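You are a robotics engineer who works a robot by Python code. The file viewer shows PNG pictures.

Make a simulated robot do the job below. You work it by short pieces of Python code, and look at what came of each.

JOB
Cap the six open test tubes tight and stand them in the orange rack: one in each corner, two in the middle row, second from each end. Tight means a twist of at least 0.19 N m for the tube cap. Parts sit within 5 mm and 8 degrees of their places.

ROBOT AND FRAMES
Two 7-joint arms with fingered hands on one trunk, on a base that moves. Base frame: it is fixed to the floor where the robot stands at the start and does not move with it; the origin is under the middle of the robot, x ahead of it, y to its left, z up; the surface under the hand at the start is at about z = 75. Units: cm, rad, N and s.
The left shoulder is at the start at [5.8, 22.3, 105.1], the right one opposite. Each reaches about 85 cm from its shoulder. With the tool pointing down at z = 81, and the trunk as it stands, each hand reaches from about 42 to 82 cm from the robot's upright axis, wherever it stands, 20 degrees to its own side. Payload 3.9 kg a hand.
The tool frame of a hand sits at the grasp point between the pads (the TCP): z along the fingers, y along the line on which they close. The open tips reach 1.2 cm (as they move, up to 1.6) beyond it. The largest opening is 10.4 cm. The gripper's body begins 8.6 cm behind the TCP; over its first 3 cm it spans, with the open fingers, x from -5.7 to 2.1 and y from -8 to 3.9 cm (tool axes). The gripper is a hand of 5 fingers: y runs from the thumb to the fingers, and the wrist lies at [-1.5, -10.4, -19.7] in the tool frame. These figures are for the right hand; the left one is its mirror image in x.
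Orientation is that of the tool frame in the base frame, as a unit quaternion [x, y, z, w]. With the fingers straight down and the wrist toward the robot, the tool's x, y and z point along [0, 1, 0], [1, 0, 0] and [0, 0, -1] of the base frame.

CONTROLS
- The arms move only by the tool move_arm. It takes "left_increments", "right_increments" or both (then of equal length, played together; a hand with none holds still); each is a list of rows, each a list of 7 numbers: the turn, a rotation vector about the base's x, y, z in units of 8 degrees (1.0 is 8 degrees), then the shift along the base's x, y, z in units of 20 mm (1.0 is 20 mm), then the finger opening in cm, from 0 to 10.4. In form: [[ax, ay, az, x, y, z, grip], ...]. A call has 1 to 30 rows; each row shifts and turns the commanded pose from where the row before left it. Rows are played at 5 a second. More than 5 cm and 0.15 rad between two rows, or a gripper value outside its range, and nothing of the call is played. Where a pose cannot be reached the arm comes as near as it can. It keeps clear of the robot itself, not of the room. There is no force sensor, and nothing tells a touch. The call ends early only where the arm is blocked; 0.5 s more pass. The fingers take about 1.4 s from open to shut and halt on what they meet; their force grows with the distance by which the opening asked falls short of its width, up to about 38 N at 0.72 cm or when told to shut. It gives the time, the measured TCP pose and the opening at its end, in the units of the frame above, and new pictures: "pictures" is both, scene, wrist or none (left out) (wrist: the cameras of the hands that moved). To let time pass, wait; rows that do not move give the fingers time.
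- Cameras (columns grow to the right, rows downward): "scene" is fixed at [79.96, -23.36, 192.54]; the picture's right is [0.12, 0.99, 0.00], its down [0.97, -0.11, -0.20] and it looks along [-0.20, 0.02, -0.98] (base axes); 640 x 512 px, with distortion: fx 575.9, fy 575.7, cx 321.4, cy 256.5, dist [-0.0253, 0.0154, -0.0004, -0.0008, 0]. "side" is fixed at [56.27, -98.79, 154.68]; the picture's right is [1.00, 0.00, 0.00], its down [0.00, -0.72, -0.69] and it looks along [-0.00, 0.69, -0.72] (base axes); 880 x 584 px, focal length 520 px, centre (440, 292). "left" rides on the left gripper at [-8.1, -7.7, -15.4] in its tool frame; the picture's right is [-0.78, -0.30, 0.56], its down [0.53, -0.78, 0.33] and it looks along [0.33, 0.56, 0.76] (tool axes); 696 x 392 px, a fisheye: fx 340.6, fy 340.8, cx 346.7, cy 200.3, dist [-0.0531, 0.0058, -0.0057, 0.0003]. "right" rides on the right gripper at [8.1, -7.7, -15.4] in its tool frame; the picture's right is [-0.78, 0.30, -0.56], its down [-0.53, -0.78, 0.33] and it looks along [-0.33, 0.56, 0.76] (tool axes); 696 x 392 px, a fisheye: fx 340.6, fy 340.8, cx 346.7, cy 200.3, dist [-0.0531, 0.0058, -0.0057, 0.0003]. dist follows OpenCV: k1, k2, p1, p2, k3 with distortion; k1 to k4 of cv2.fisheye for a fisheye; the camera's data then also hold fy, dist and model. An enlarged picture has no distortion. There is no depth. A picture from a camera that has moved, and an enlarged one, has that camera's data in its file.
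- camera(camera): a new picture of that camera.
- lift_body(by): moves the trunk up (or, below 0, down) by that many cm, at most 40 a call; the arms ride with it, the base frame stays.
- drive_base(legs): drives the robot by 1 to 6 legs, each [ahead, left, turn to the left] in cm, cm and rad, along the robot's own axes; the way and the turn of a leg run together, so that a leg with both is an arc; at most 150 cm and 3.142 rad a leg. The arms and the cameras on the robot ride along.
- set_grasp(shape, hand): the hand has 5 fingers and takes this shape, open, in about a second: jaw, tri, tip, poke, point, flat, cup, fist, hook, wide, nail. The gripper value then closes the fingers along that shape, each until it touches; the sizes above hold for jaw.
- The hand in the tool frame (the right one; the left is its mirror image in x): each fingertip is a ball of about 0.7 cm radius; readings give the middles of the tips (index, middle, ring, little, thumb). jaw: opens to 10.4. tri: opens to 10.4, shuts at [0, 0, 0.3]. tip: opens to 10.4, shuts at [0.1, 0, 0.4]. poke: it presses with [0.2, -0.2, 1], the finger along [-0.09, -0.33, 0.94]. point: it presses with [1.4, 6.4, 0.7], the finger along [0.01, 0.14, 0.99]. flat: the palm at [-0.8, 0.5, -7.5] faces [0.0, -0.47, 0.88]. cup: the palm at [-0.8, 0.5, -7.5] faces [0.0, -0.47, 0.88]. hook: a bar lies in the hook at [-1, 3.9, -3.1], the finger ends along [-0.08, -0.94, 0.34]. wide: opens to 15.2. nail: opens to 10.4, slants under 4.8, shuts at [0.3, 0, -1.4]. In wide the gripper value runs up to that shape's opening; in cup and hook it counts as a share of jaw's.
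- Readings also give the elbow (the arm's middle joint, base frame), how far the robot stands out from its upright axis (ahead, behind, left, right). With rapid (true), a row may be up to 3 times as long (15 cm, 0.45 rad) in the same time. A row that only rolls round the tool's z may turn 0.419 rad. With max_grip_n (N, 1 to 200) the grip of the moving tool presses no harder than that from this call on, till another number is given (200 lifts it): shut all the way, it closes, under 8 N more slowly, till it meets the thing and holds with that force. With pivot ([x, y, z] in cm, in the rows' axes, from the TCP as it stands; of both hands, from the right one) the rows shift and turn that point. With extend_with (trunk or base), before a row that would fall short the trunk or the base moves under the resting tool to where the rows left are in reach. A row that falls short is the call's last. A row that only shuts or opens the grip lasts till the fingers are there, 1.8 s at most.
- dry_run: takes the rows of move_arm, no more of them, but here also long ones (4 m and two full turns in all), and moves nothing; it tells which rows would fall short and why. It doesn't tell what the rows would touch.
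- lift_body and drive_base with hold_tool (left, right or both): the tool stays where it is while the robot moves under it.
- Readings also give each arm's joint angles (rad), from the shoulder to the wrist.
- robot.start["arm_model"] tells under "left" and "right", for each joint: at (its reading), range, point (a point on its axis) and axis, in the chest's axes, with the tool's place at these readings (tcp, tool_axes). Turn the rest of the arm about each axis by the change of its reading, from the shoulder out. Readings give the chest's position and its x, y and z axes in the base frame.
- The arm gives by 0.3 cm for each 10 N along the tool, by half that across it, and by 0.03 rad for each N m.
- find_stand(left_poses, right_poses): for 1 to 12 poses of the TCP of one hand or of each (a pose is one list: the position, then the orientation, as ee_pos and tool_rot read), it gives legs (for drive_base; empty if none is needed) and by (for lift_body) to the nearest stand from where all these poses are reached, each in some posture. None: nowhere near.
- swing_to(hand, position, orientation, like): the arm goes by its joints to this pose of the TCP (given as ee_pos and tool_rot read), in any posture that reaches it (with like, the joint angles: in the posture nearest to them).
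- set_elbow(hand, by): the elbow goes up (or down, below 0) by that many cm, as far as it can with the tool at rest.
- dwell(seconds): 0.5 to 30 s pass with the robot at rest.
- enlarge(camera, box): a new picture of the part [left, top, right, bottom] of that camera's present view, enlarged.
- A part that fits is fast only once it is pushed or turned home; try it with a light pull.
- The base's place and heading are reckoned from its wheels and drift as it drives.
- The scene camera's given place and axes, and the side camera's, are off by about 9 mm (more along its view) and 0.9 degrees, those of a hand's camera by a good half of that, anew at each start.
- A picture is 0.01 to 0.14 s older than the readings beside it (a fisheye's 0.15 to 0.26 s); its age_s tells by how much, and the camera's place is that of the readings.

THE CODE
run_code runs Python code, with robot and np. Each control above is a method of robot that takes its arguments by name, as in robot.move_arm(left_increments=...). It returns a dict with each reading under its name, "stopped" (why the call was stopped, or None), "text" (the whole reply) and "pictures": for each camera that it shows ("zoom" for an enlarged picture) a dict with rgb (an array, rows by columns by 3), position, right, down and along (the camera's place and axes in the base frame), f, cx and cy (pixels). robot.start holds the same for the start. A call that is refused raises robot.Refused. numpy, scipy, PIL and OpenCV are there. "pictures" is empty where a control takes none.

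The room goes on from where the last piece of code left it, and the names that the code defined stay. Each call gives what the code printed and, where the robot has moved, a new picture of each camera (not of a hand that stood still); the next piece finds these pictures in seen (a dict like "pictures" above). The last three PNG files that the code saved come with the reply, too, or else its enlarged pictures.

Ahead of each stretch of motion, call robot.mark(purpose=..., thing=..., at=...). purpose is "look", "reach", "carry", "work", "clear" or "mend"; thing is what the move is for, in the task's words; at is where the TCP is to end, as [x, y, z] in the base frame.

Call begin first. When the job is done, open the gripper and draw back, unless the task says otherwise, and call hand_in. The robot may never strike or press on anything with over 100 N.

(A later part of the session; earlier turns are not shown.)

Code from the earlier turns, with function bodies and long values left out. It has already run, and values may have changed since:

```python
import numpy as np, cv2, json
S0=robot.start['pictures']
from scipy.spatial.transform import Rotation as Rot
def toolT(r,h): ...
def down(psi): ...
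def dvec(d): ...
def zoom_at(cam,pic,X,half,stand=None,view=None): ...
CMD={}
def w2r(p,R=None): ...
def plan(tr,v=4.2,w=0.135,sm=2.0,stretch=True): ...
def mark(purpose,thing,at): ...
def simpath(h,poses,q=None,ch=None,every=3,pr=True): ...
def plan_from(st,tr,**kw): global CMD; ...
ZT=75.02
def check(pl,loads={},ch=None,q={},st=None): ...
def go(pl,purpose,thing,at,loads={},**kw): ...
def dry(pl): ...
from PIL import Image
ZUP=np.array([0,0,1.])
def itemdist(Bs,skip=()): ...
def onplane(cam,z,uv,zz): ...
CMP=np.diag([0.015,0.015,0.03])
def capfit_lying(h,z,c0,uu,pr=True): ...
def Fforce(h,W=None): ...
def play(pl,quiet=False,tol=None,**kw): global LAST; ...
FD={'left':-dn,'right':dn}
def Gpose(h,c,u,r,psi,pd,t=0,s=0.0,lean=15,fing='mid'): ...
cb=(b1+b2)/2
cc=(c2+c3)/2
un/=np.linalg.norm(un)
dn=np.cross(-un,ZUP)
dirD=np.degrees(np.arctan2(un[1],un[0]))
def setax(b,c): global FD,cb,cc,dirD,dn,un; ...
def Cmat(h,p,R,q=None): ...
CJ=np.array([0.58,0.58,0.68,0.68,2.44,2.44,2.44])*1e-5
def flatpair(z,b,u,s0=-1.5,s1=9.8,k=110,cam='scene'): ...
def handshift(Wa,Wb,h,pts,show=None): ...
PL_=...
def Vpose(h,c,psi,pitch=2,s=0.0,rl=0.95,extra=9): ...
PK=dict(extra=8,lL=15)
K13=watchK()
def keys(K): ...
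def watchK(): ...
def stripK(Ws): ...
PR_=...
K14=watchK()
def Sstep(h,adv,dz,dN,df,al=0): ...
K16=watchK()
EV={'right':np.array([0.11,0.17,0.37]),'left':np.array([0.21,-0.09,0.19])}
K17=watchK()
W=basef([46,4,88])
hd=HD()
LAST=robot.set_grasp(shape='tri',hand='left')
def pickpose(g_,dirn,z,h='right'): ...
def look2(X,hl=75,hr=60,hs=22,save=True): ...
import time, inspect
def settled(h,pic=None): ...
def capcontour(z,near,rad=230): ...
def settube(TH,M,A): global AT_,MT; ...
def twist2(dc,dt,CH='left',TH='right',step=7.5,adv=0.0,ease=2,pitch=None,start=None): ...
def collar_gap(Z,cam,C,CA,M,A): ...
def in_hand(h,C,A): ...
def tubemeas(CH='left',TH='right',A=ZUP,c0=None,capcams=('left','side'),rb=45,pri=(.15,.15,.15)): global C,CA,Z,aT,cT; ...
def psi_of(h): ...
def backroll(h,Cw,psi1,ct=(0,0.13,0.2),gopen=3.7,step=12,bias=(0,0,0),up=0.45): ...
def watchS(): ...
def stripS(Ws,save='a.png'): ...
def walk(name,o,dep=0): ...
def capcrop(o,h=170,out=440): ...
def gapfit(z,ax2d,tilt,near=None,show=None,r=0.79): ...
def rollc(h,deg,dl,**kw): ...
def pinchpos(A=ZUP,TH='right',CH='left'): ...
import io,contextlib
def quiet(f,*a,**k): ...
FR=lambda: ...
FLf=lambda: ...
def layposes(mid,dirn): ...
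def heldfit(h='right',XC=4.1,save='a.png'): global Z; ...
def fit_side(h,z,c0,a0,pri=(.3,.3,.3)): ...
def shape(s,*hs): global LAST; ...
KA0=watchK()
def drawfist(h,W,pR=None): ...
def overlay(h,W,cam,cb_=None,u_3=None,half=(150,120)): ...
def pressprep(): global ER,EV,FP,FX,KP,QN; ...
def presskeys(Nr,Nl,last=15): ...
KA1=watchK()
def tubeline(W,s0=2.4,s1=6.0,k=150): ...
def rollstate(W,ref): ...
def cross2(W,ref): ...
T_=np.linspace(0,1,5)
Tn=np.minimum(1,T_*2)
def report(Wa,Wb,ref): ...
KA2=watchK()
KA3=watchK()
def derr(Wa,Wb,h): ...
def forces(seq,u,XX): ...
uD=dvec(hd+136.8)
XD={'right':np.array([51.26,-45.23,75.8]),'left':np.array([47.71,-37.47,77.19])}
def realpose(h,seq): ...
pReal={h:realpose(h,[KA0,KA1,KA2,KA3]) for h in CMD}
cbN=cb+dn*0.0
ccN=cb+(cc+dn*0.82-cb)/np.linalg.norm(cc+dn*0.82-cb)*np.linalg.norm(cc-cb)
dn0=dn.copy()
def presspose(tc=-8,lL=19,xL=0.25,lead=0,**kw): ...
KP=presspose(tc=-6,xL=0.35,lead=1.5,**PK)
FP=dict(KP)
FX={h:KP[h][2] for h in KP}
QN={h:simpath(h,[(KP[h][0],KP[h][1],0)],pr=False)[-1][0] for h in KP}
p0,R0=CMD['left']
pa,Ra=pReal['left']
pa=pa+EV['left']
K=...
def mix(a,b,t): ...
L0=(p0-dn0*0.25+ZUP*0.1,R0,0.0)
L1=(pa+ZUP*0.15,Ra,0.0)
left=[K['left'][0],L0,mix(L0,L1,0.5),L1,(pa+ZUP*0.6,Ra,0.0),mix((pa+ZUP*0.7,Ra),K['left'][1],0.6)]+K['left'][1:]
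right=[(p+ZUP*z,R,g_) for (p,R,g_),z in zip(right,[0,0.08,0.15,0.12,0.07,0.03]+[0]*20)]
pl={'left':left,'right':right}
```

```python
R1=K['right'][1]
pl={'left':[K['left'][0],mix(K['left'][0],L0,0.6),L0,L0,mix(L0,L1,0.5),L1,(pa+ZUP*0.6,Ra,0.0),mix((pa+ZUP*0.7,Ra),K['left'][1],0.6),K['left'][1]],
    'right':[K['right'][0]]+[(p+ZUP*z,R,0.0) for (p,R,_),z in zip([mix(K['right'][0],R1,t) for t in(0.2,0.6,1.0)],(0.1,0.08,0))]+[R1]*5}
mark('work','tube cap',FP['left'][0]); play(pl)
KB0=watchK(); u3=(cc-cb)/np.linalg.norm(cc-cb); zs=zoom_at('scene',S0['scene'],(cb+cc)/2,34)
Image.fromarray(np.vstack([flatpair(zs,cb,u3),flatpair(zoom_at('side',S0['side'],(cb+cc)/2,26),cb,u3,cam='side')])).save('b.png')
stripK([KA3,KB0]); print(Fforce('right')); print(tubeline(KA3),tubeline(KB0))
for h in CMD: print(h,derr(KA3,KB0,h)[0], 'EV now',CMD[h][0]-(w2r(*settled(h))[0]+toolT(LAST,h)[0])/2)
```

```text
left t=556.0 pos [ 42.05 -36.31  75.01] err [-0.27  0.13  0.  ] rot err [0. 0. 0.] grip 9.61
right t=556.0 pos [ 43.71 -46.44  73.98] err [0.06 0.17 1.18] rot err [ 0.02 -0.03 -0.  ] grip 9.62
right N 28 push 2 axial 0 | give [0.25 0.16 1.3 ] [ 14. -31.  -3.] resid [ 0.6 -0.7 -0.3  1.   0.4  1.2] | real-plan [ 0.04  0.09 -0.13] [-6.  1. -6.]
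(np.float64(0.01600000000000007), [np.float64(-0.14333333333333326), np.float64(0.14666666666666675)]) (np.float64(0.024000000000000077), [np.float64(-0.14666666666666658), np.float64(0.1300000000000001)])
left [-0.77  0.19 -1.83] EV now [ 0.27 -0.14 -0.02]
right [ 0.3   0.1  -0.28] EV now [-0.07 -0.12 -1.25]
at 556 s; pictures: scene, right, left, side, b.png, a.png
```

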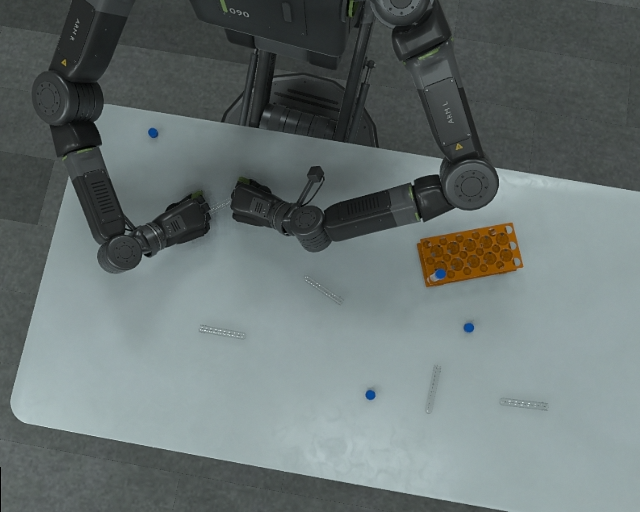

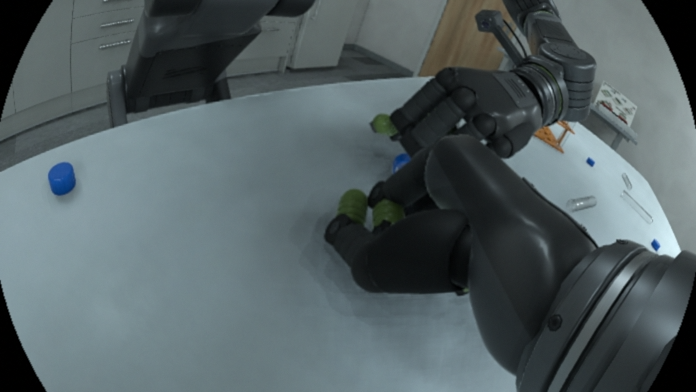

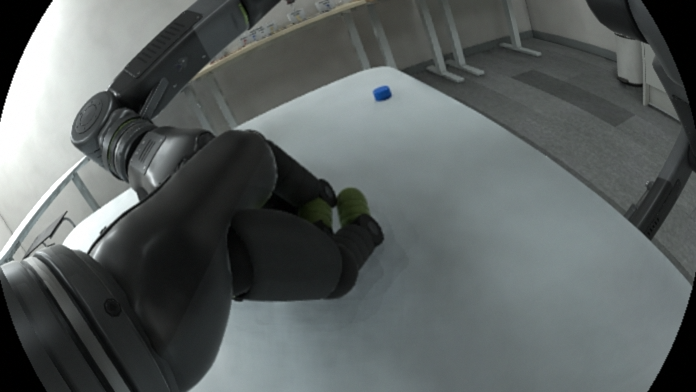

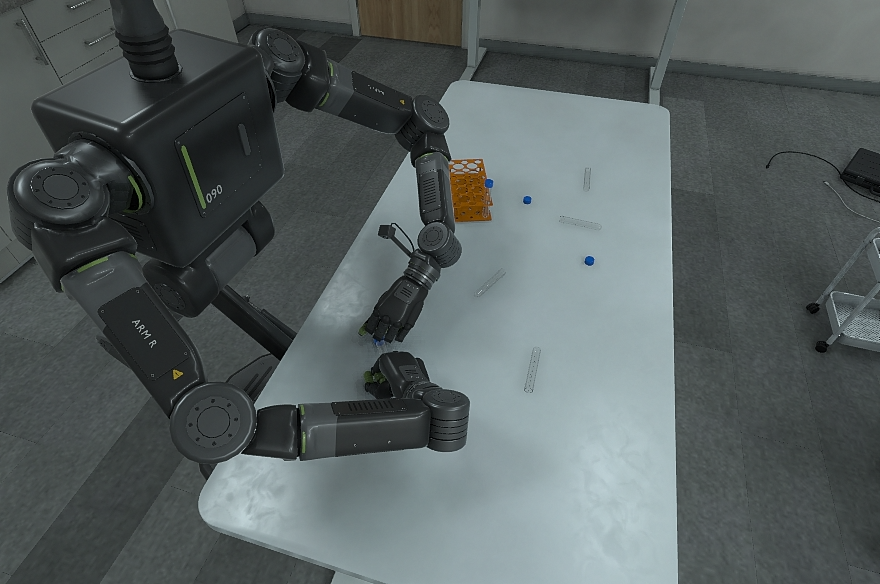

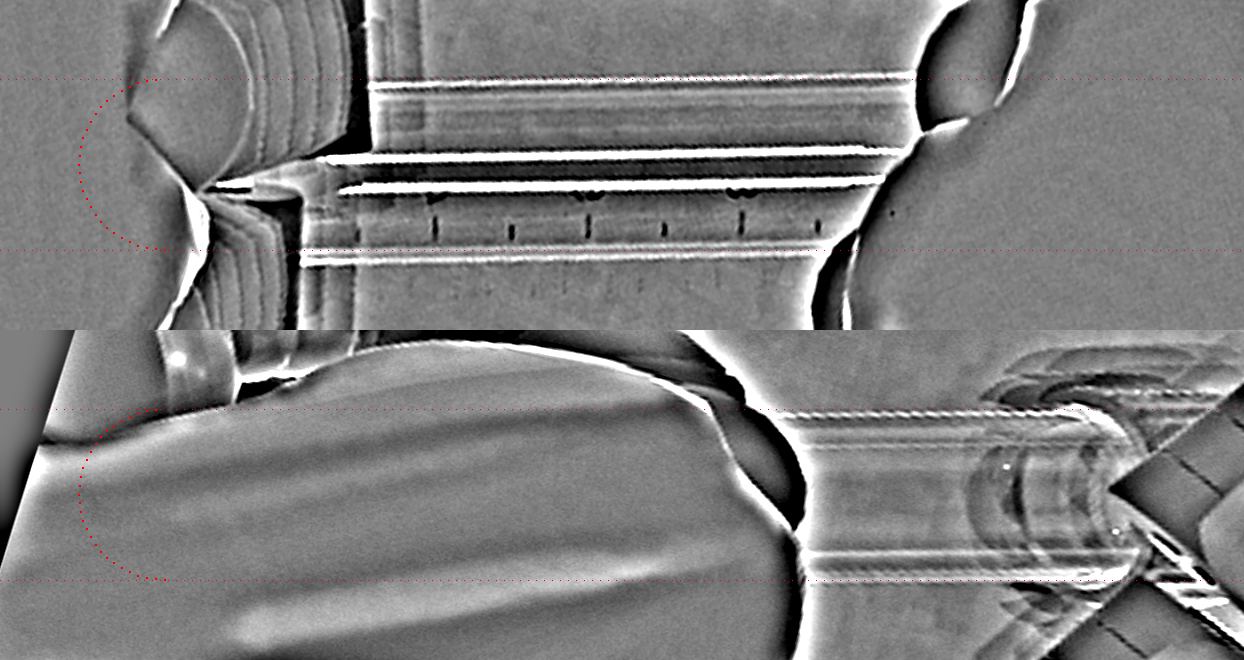

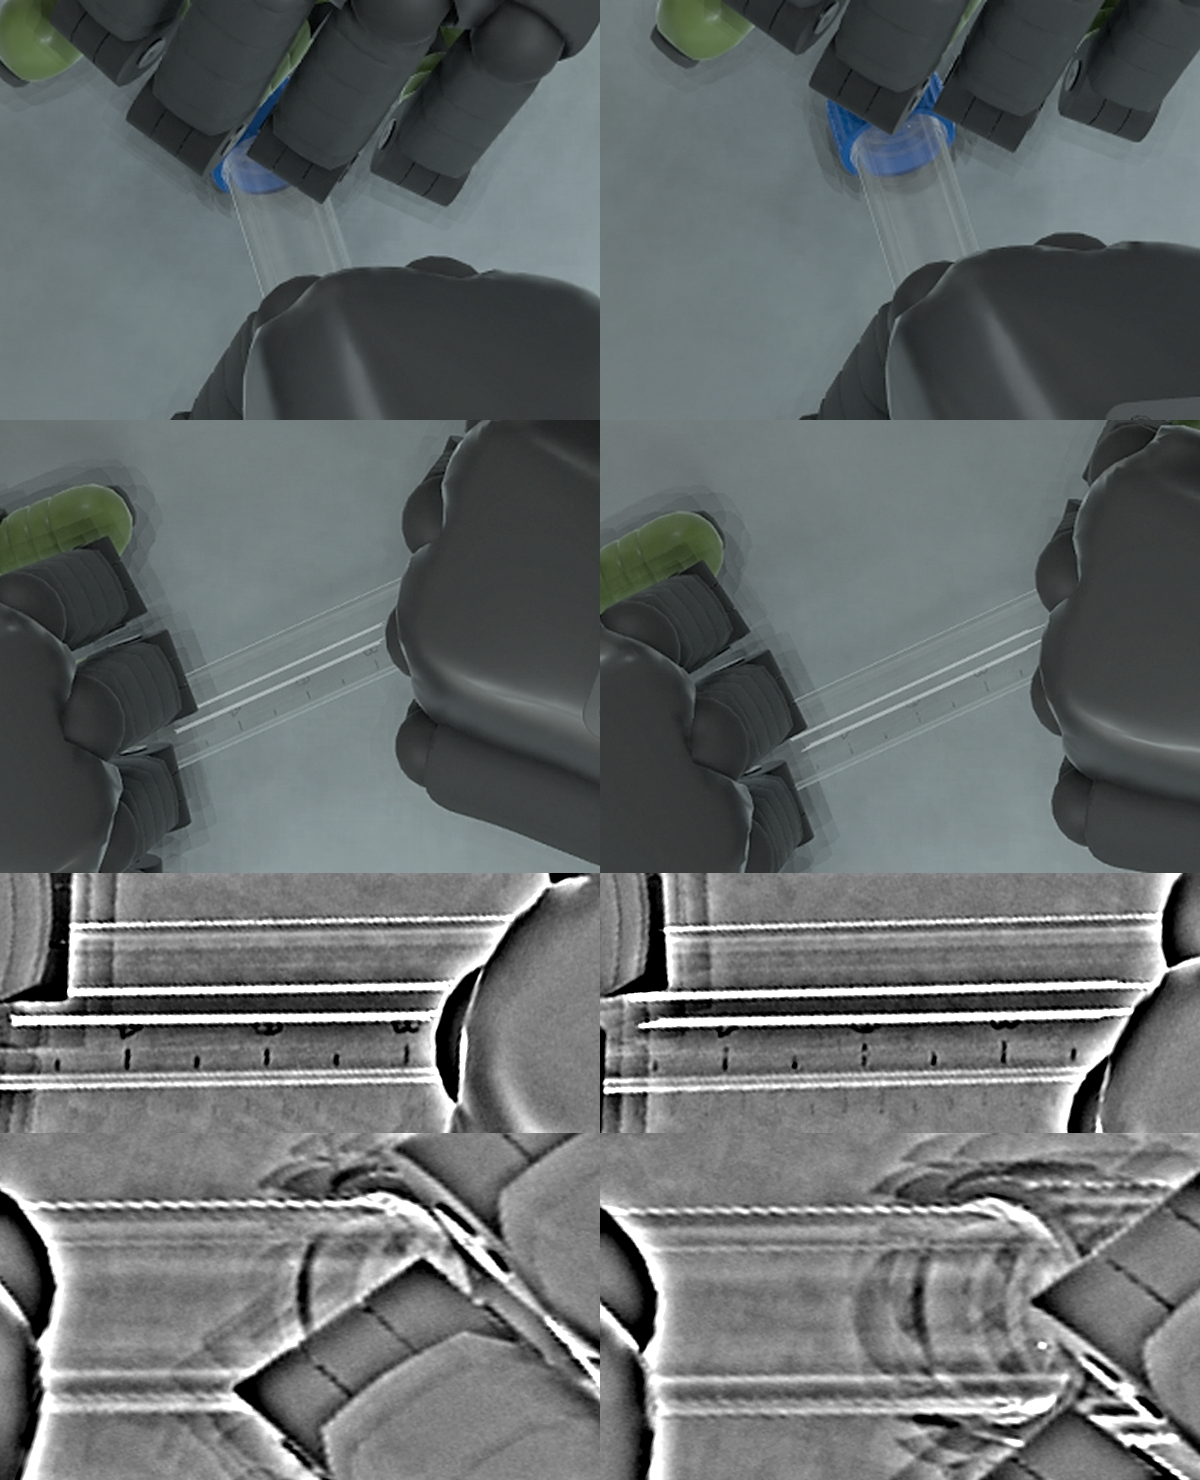

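```python
EV['left']=np.array([0.15,-0.08,-0.04])
pl=keys([((30,4,0),(0,0,0.35,0)),((31,4,0),(0,0,0.2,0)),((32,5,0),(1,0,0,0)),((33,6,0),(11,1,0,0.03)),((34,7,0),(22,2,0,0.1)),((35,8,0),(31,4,0,0.2)),((35.5,9,0),(34,8,0,0.3)),((36,10,0),(34,13,0,0.3)),((36,10,0),(34,18,0,0.3))])
mark('work','tube cap',FP['left'][0]); play(pl)
KB1=watchK(); report(KB0,KB1,KB0); forces([KB0,KB1],un,FX)
```

```text
left t=558.3 pos [ 42.02 -36.79  74.6 ] err [ 0.76 -0.19  1.95] rot err [-0.04 -0.02  0.02] grip 9.61
right t=558.3 pos [ 43.66 -46.45  73.95] err [-0.18  0.11  1.39] rot err [ 0.02 -0.04  0.  ] grip 9.62
right tcp [-0.04  0.01 -0.03] corr [ 0.01  0.02 -0.  ] contact fwd -0.05 ax 0.03 up -0.02 | d(err) [-0.22 -0.04  0.21] along FD -0.23
left tcp [-0.   -0.5  -0.51] corr [ 0.03 -0.02 -0.1 ] contact fwd 0.18 ax -0.47 up -0.49 | d(err) [ 1.05 -0.34  1.85] along FD -0.89
right N 37 push 12 axial 2 | give [0.02 0.1  1.51] [ 21. -44.   2.] resid [ 0.4 -0.7  0.2  0.6  1.   1.2] | real-plan [-0.01  0.08 -0.16] [-2. -5. -4.]
left N 40 push 13 axial 3 | give [ 0.91 -0.27  1.91] [-38. -18.  14.] resid [-0.1  0.3  0.4  1.  -0.2  0.3] | real-plan [-0.27 -0.36  0.08] [-5. -5. -8.]
tail N 36 push 13.7 ax 0 | cap N 37 push 11.4 ax -2 | twist 0.214 chi2 10.5
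tail moved 0.03 cap moved 0.08 (5 deg) highlights [-0.1   0.19]
along tube 8.32 along link 0.33 dist 2.05 slope -7.5
right give along push 0.23 axial 0.03 up 0.21 -> N 7.2 push 8.6 ax 1.6 | per N [-0.02  0.05] per push [ 0.04 -0.01] resid [-0.1  0.   0.2 -0.4  0.7 -0. ]
left give along push 0.89 axial -0.65 up 1.85 -> N 37.3 push 14.3 ax -1.3 | per N [0.   0.05] per push [0.05 0.  ] resid [-0.1  0.1  0.2  1.1  0.1  0.4]
at 558 s; pictures: scene, left, side, a.png
```

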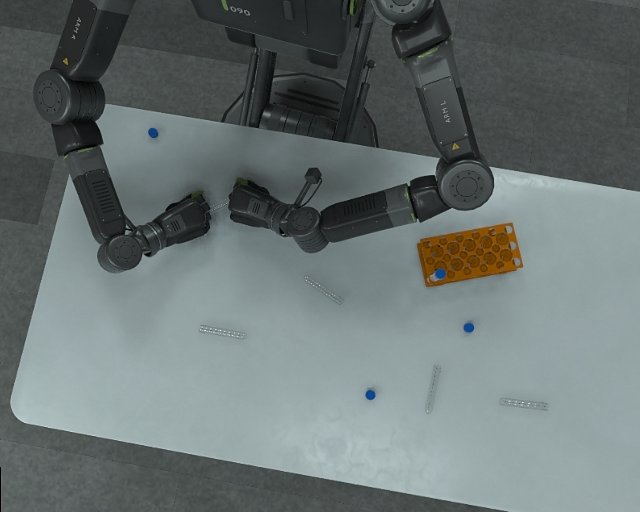

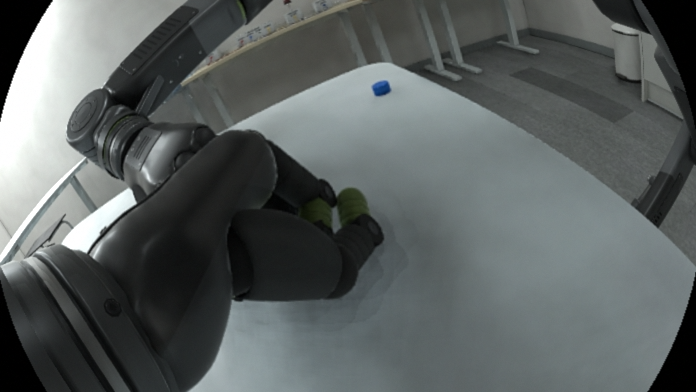

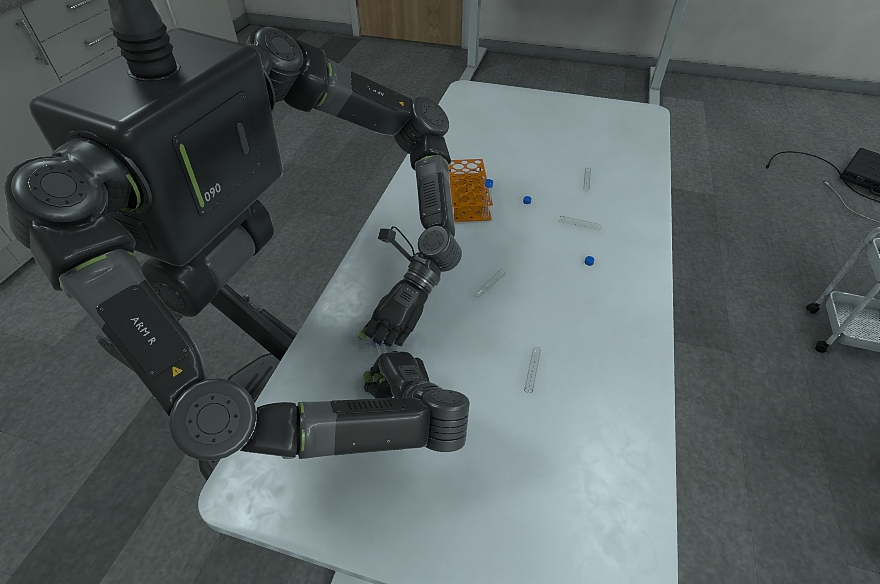

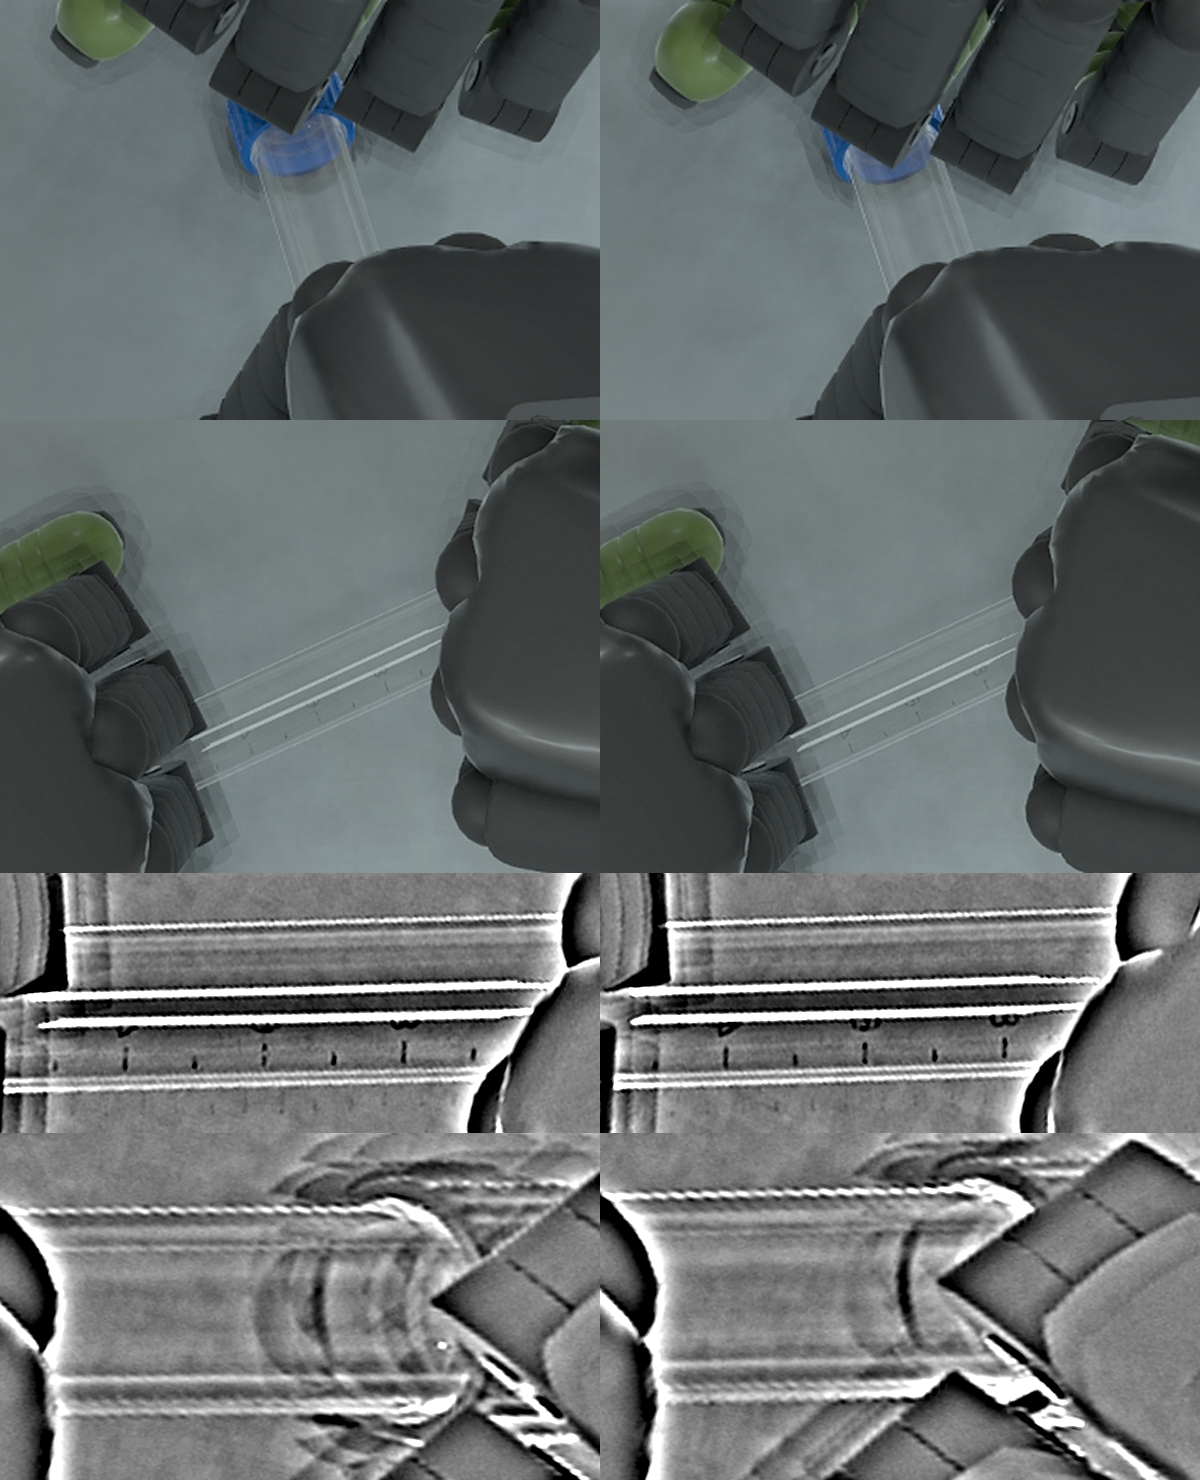

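```python
pl={'left':[Sstep('left',0.45*t,-0.03*t,0*n,5*t) for t,n in zip(T_,Tn)],'right':[Sstep('right',0.05*t,0.16*n,3.5*n,2*t) for t,n in zip(T_,Tn)]}
mark('work','tube cap',FP['left'][0]); play(pl)
KB2=watchK(); report(KB1,KB2,KB0); forces([KB0,KB1,KB2],un,FX)
```

```text
left t=559.7 pos [ 41.78 -36.76  74.59] err [ 0.94 -0.02  1.91] rot err [-0.03 -0.01  0.02] grip 9.61
right t=559.7 pos [ 43.61 -46.43  73.96] err [-0.27  0.11  1.56] rot err [ 0.03 -0.05  0.  ] grip 9.62
right tcp [ 0.09 -0.03 -0.05] corr [ 0.14 -0.05 -0.06] contact fwd 0.07 ax -0.05 up -0.03 | d(err) [ 0.04 -0.05  0.11] along FD 0.03
left tcp [-0.47 -0.05  0.07] corr [-0.23 -0.08  0.08] contact fwd 0.47 ax 0.08 up 0.06 | d(err) [-0.04  0.09  0.04] along FD 0.01
right N 43 push 17 axial 3 | give [-0.08  0.1   1.68] [ 25. -52.   6.] resid [ 0.3 -0.6  0.5  0.5  1.3  1.1] | real-plan [-0.06  0.1  -0.15] [-1. -9. -0.]
left N 38 push 17 axial 5 | give [ 1.09 -0.1   1.87] [-35. -14.  17.] resid [-0.3 -0.2 -0.2  0.3 -1.1  0.9] | real-plan [-0.51 -0.33  0.07] [ -1.  -2. -12.]
tail N 42 push 18.8 ax 1 | cap N 35 push 15.4 ax -0 | twist 0.291 chi2 14.7
tail moved -0.11 cap moved 0.45 (26 deg) highlights [0.  0.3]
along tube 8.26 along link 0.54 dist 2.05 slope -6.8
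right give along push 0.20 axial -0.02 up 0.32 -> N 10.1 push 9.1 ax 0.7 | per N [-0.02  0.05] per push [ 0.04 -0.01] resid [-0.2  0.2  0.4 -0.7  1.4 -0.7]
left give along push 0.88 axial -0.56 up 1.88 -> N 38.6 push 14.4 ax 1.8 | per N [0.   0.05] per push [0.05 0.  ] resid [ 0.   0.  -0.1  0.4 -0.9  0.1]
at 560 s; pictures: scene, left, side, a.png
```

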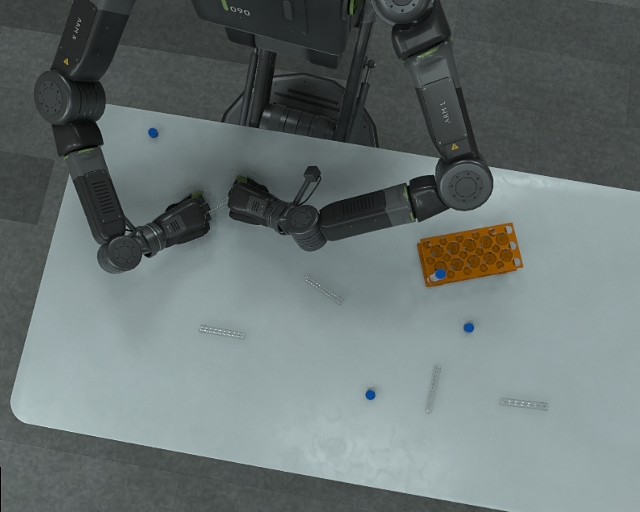

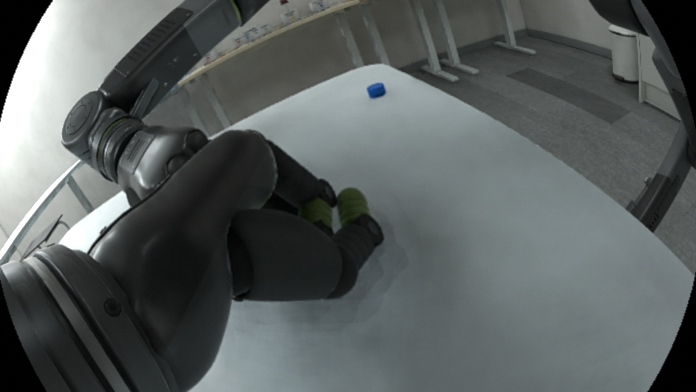

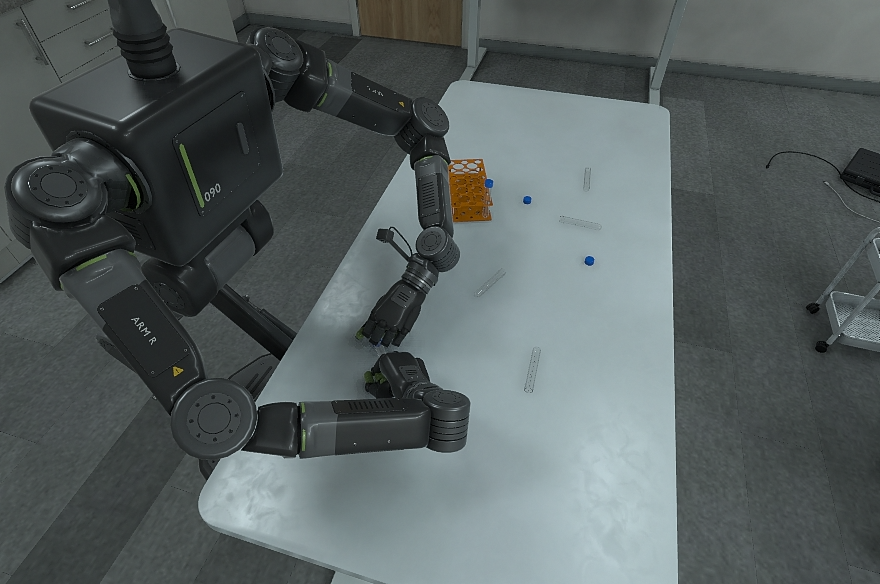

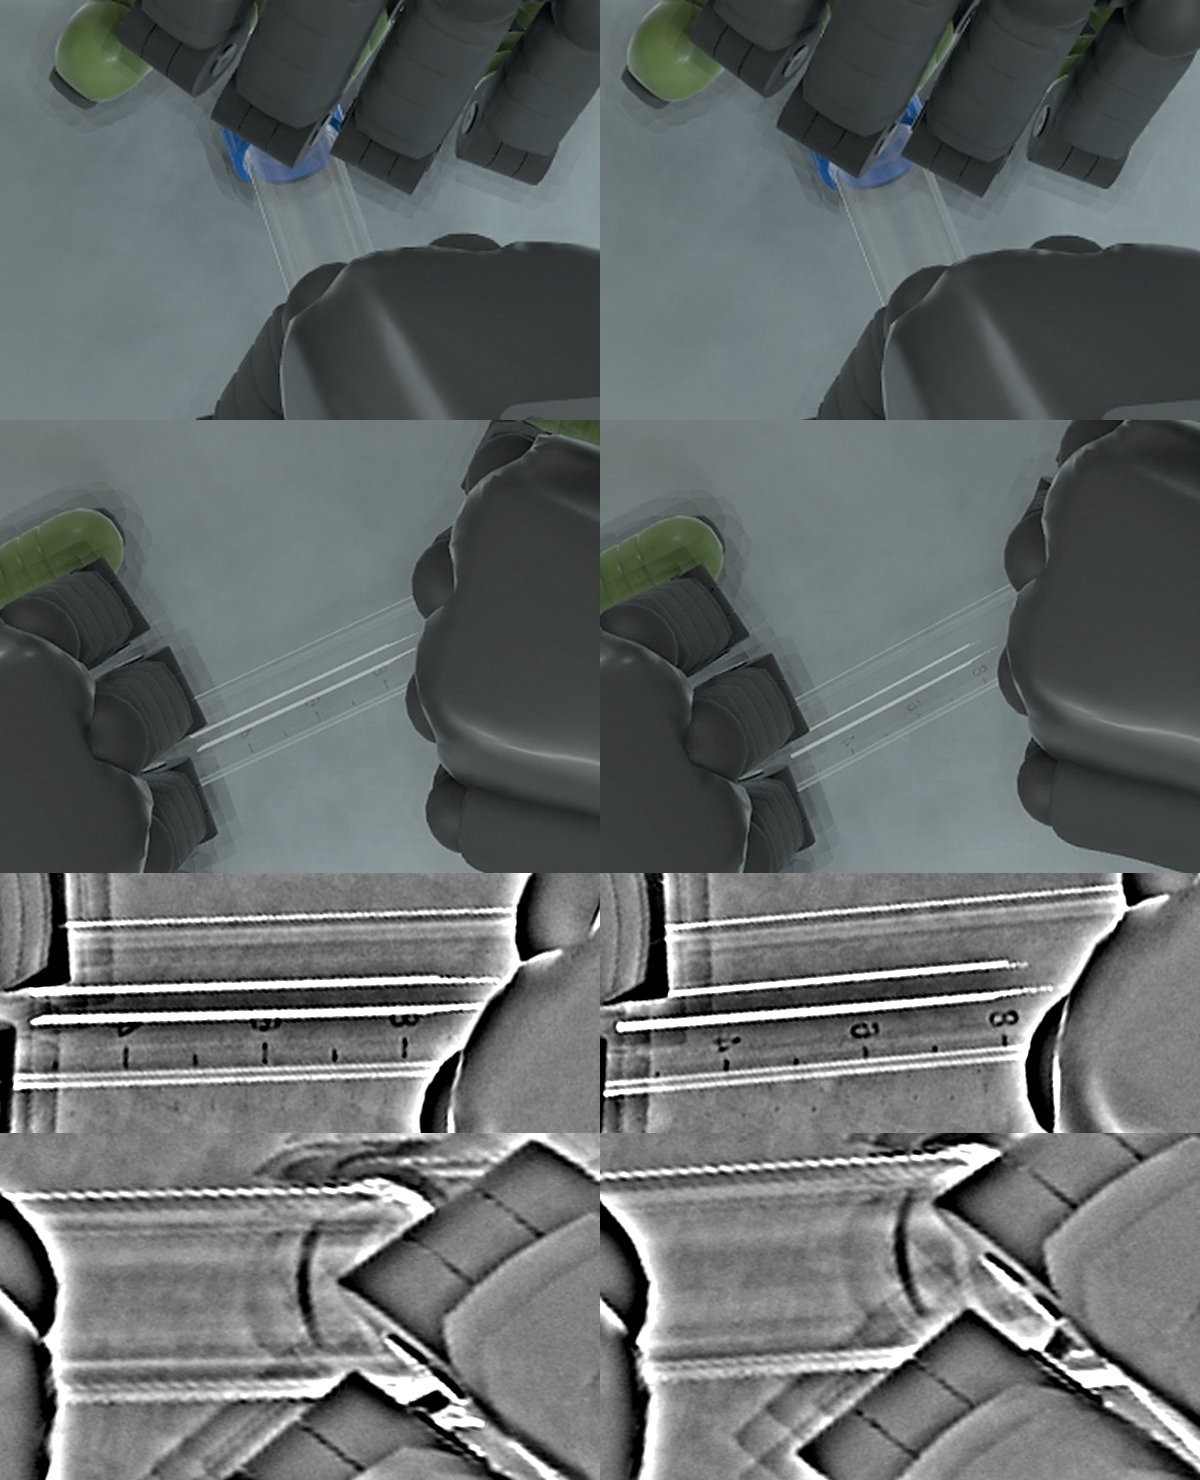

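```python
def release(seq):
    global QN
    o={}
    for h in('left','right'):
        p0,R0=CMD[h]; pa,Ra=toolT(LAST,h); pa=pa+EV[h]; A_=(p0,R0,0.0); B_=(pa+ZUP*0.15,Ra,0.0); L0=(p0-FD[h]*(0.3 if h=='left' else 0.15)+ZUP*0.25,R0,0.0)
        o[h]=[A_,L0,mix(L0,B_,0.5),B_,(pa+ZUP*0.8,Ra,0.0),(pa+ZUP*1.5,Ra,0.0),(pa+ZUP*2.0,Ra,0.0),(pa+ZUP*2.3,Ra,0.0)] if h=='left' else [A_,L0,mix(L0,B_,0.15),mix(L0,B_,0.3),mix(L0,B_,0.65),B_,(pa+ZUP*0.8,Ra,0.0),(pa+ZUP*1.8,Ra,0.0)]
    QN=None; return o
tm,cm=rollstate(KB2,KB0); p1=release(None); setax(cb+dn*(tm-0.06),cc+dn*(cm+0.05))
gp=cb+un*4.8; RR=down(dirD-90); hov=np.r_[w2r(gp)[:2],81.5]; RL=down(hd-95); wait=W+dvec(hd+90)*9+ZUP*9
st={h:p1[h][-1][:2] for h in p1}
```

```text
tail moved -0.11 cap moved 0.45 (26 deg) highlights [0.  0.3]
tail [ 46.76 -45.72] cap [ 43.41 -37.59] len 8.79 dir 112.4
at 560 s; pictures: none, as the robot has not moved
```

```python
p2=plan_from(st,{'right':[(st['right'][0]+ZUP*1.0,st['right'][1],0.0,1),(hov,RR,0.0)],'left':[(wait,RL,0.0)]},sm=2,stretch=False)
pl={h:p1[h]+p2[h][1:] for h in p1}; Bs=check(pl); itemdist(Bs)
go(pl,'clear','test tube',hov)
mark('reach','test tube',hov); shape('tri','right','left')
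Z=look2((cb+cc)/2,hl=50,hr=75,hs=20); print(LAST['right_joint angles'],LAST['left_joint angles'])
```

```text
left: arm-table 5.8 hand-table -0.6 rack 9.2(row 0) joint margin 0.71(j4) maxdq 0.10 ikerr 0.000 end q [ 1.59  0.8  -1.43  1.64  2.03 -1.25 -0.87] elbow [ 56.   7. 113.]
right: arm-table 5.5 hand-table -0.8 rack 38.8(row 22) joint margin 0.25(j6) maxdq 0.26 ikerr 0.000 end q [ 0.88  0.69 -1.26  2.25  0.63 -1.23  0.66] elbow [ 19. -71.  97.]
left-right clearance [ 3.8  3.8  3.7  3.8  3.8  3.8  3.8  3.6  4.   4.9  6.   7.9 10.4 13.1 15.7 17.6 17.9 17.3 16.8 16.2 15.7 15.4 15.4]
left to loose parts 6.3 (row 0)
right to loose parts 13.8 (row 0)
rows 22 | every row is in reach
left t=565.2 pos [ 61.41 -29.4   96.94] err [-0.12  0.18 -0.06] rot err [0.   0.   0.01] grip 9.61
right t=565.2 pos [ 44.42 -41.23  81.42] err [-0.29  0.03 -0.08] rot err [ 0.  0. -0.] grip 9.62
[0.885, 0.689, -1.265, 2.278, 0.609, -1.251, 0.686] [1.588, 0.831, -1.419, 1.682, 2.023, -1.241, -0.85]
at 568 s; pictures: scene, right, left, side, a.png, b.png
```

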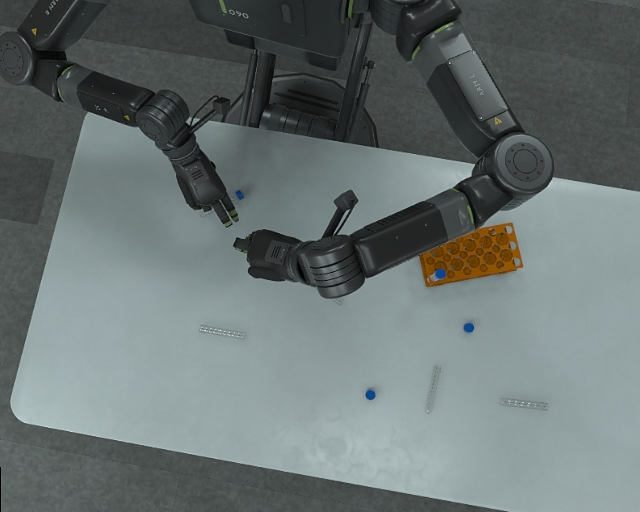

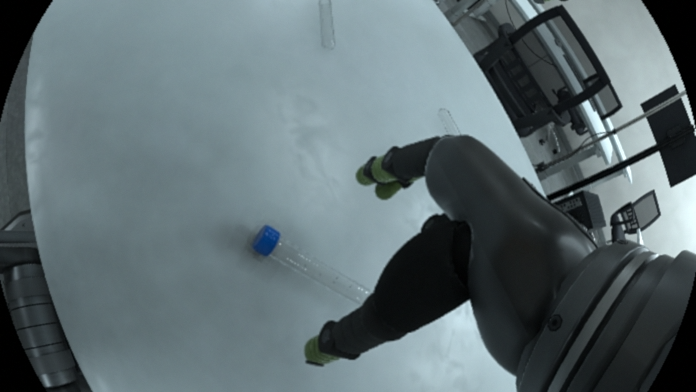

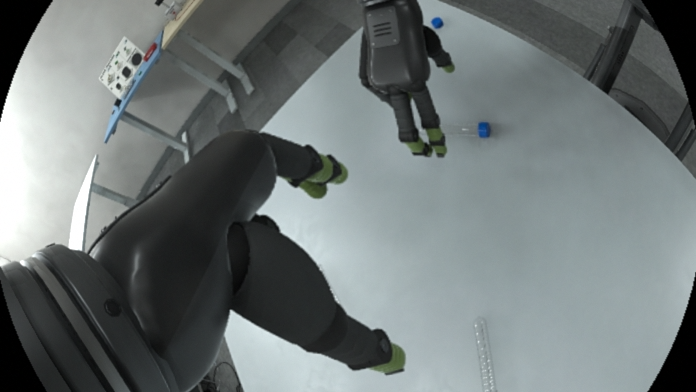

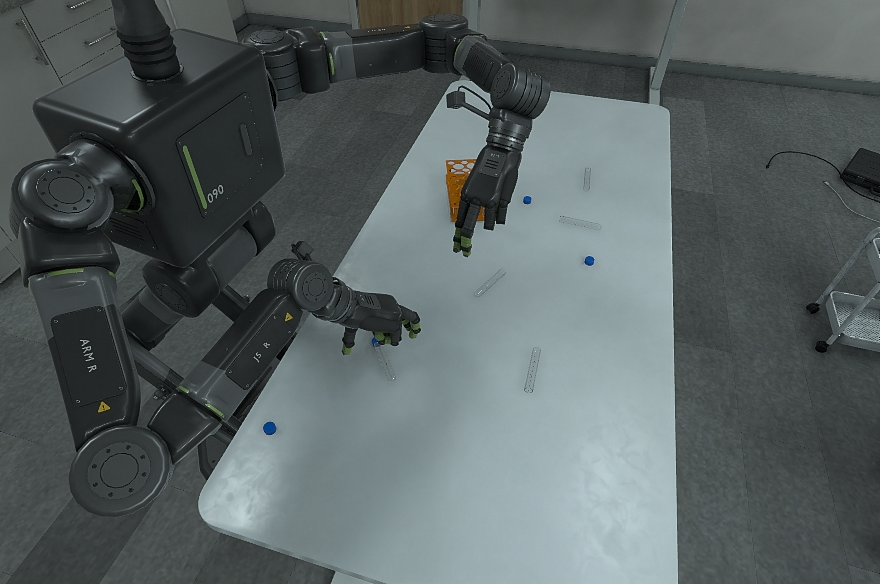

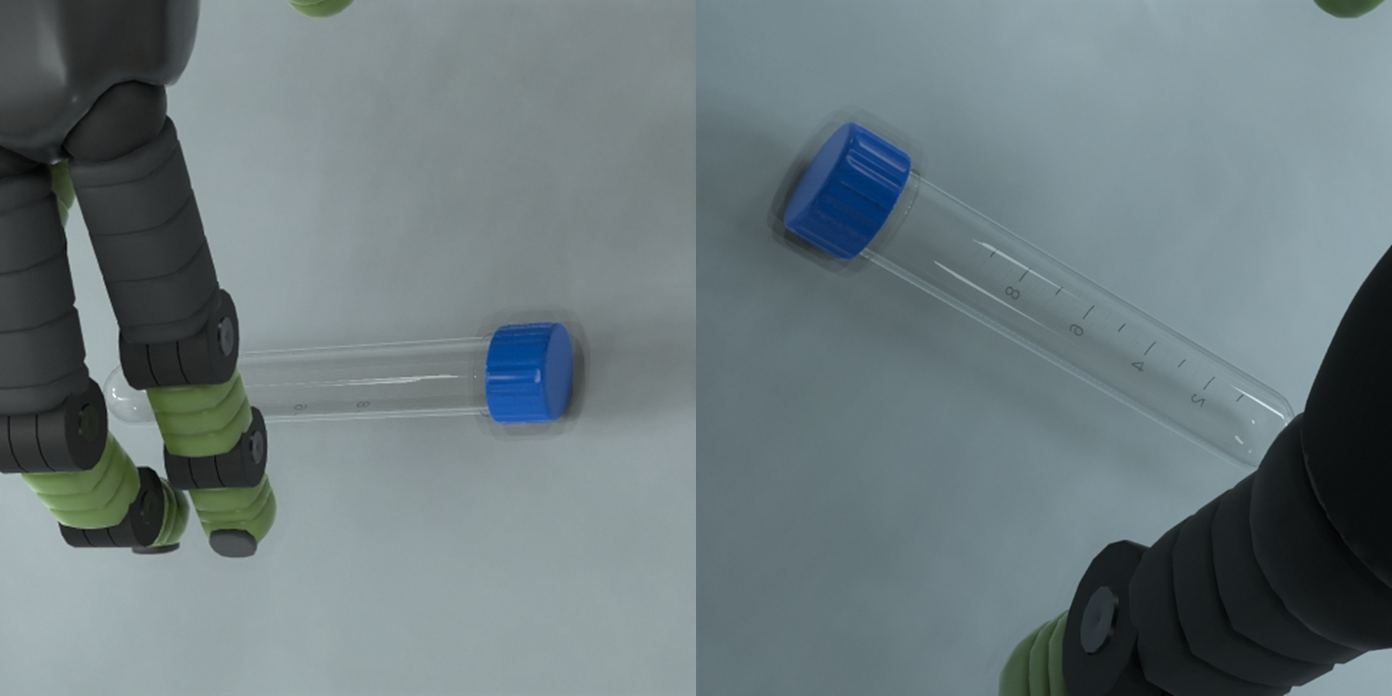

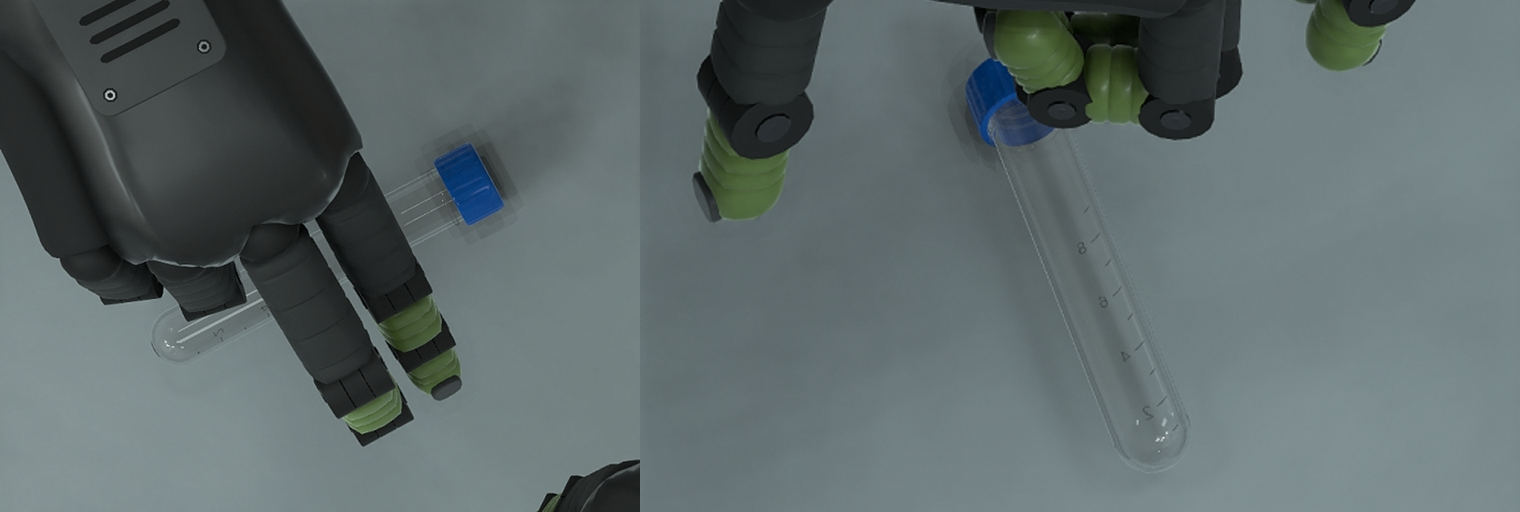

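```python
gapfit(Z['right'],np.array([.87,.49]),15,r=0.855); gapfit(Z['left'],np.array([-1,.03]),20,r=0.855)
c1,a1,_=capfit_lying('right',Z['right'],cc,un); c2,a2,_=capfit_lying('scene',Z['scene'],cc,un)
b1=onplane('right',Z['right'],(1258-696,425),ZT+0.775); b2=onplane('scene',Z['scene'],(181,333),ZT+0.775); b3=onplane('side',Z['side'],(1151-640,435+36),ZT+0.775); print(b1,b2,b3)
setax((b1+b2+b3)/3,(c1+c2)/2)
pg,Rg=pickpose(cb+un*4.8,dirD,76.25); pg=pg+[0.15,0,0.03]
pl=plan({'right':[(pg+ZUP*2.6,Rg,3.6,5),(pg+ZUP*0.4,Rg,3.1,2),(pg,Rg,3.0,2)],'left':[(*CMD['left'],3.8,6)]},sm=1.5,stretch=False); Bs=check(pl); itemdist(Bs)
go(pl,'reach','test tube',pg); p_,R_=settled('right'); print(p_,R_.T@(cb+un*4.8+ZUP*0.11-p_))
```

```text
collar line 0.816 below cap centre; tilt 12 cost 5 score 145
collar line 1.192 below cap centre; tilt -17 cost 7 score 21
right cap [ 43.46 -37.65  75.99] dir 112.8 cost 15.7
scene cap [ 43.43 -37.59  75.99] dir 113.4 cost 1.3
[ 46.85 -45.71  75.8 ] [ 46.65 -45.59  75.8 ] [ 46.73 -45.7   75.8 ]
tail [ 46.74 -45.67] cap [ 43.44 -37.62] len 8.70 dir 112.3
left: arm-table 31.3 hand-table 20.8 rack 22.8(row 0) joint margin 0.76(j6) maxdq 0.00 ikerr 0.000 end q [ 1.59  0.82 -1.42  1.67  2.02 -1.25 -0.85] elbow [ 56.   7. 113.]
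right: arm-table 12.7 hand-table 0.1 rack 36.2(row 0) joint margin 0.24(j4) maxdq 0.03 ikerr 0.000 end q [ 0.79  0.69 -1.32  2.18  0.48 -1.11  0.66] elbow [ 17. -71.  95.]
left-right clearance [11.4 11.6 12.2 12.9 13.5 14.2 14.9 15.8 16.2 16.4 16.4 16.4]
left to loose parts 19.3 (row 1)
right to loose parts 13.9 (row 11)
rows 11 | every row is in reach
right t=573.2 pos [ 44.74 -41.05  76.31] err [-0.25  0.1   0.03] rot err [ 0. -0. -0.] grip 3.13
left t=573.2 pos [ 61.44 -29.39  96.99] err [-0.09  0.19 -0.01] rot err [0.   0.   0.01] grip 3.78
[ 45.05 -41.18  76.28] [ 0.   -0.14  0.37]
at 573 s; pictures: scene, right, left, side
```

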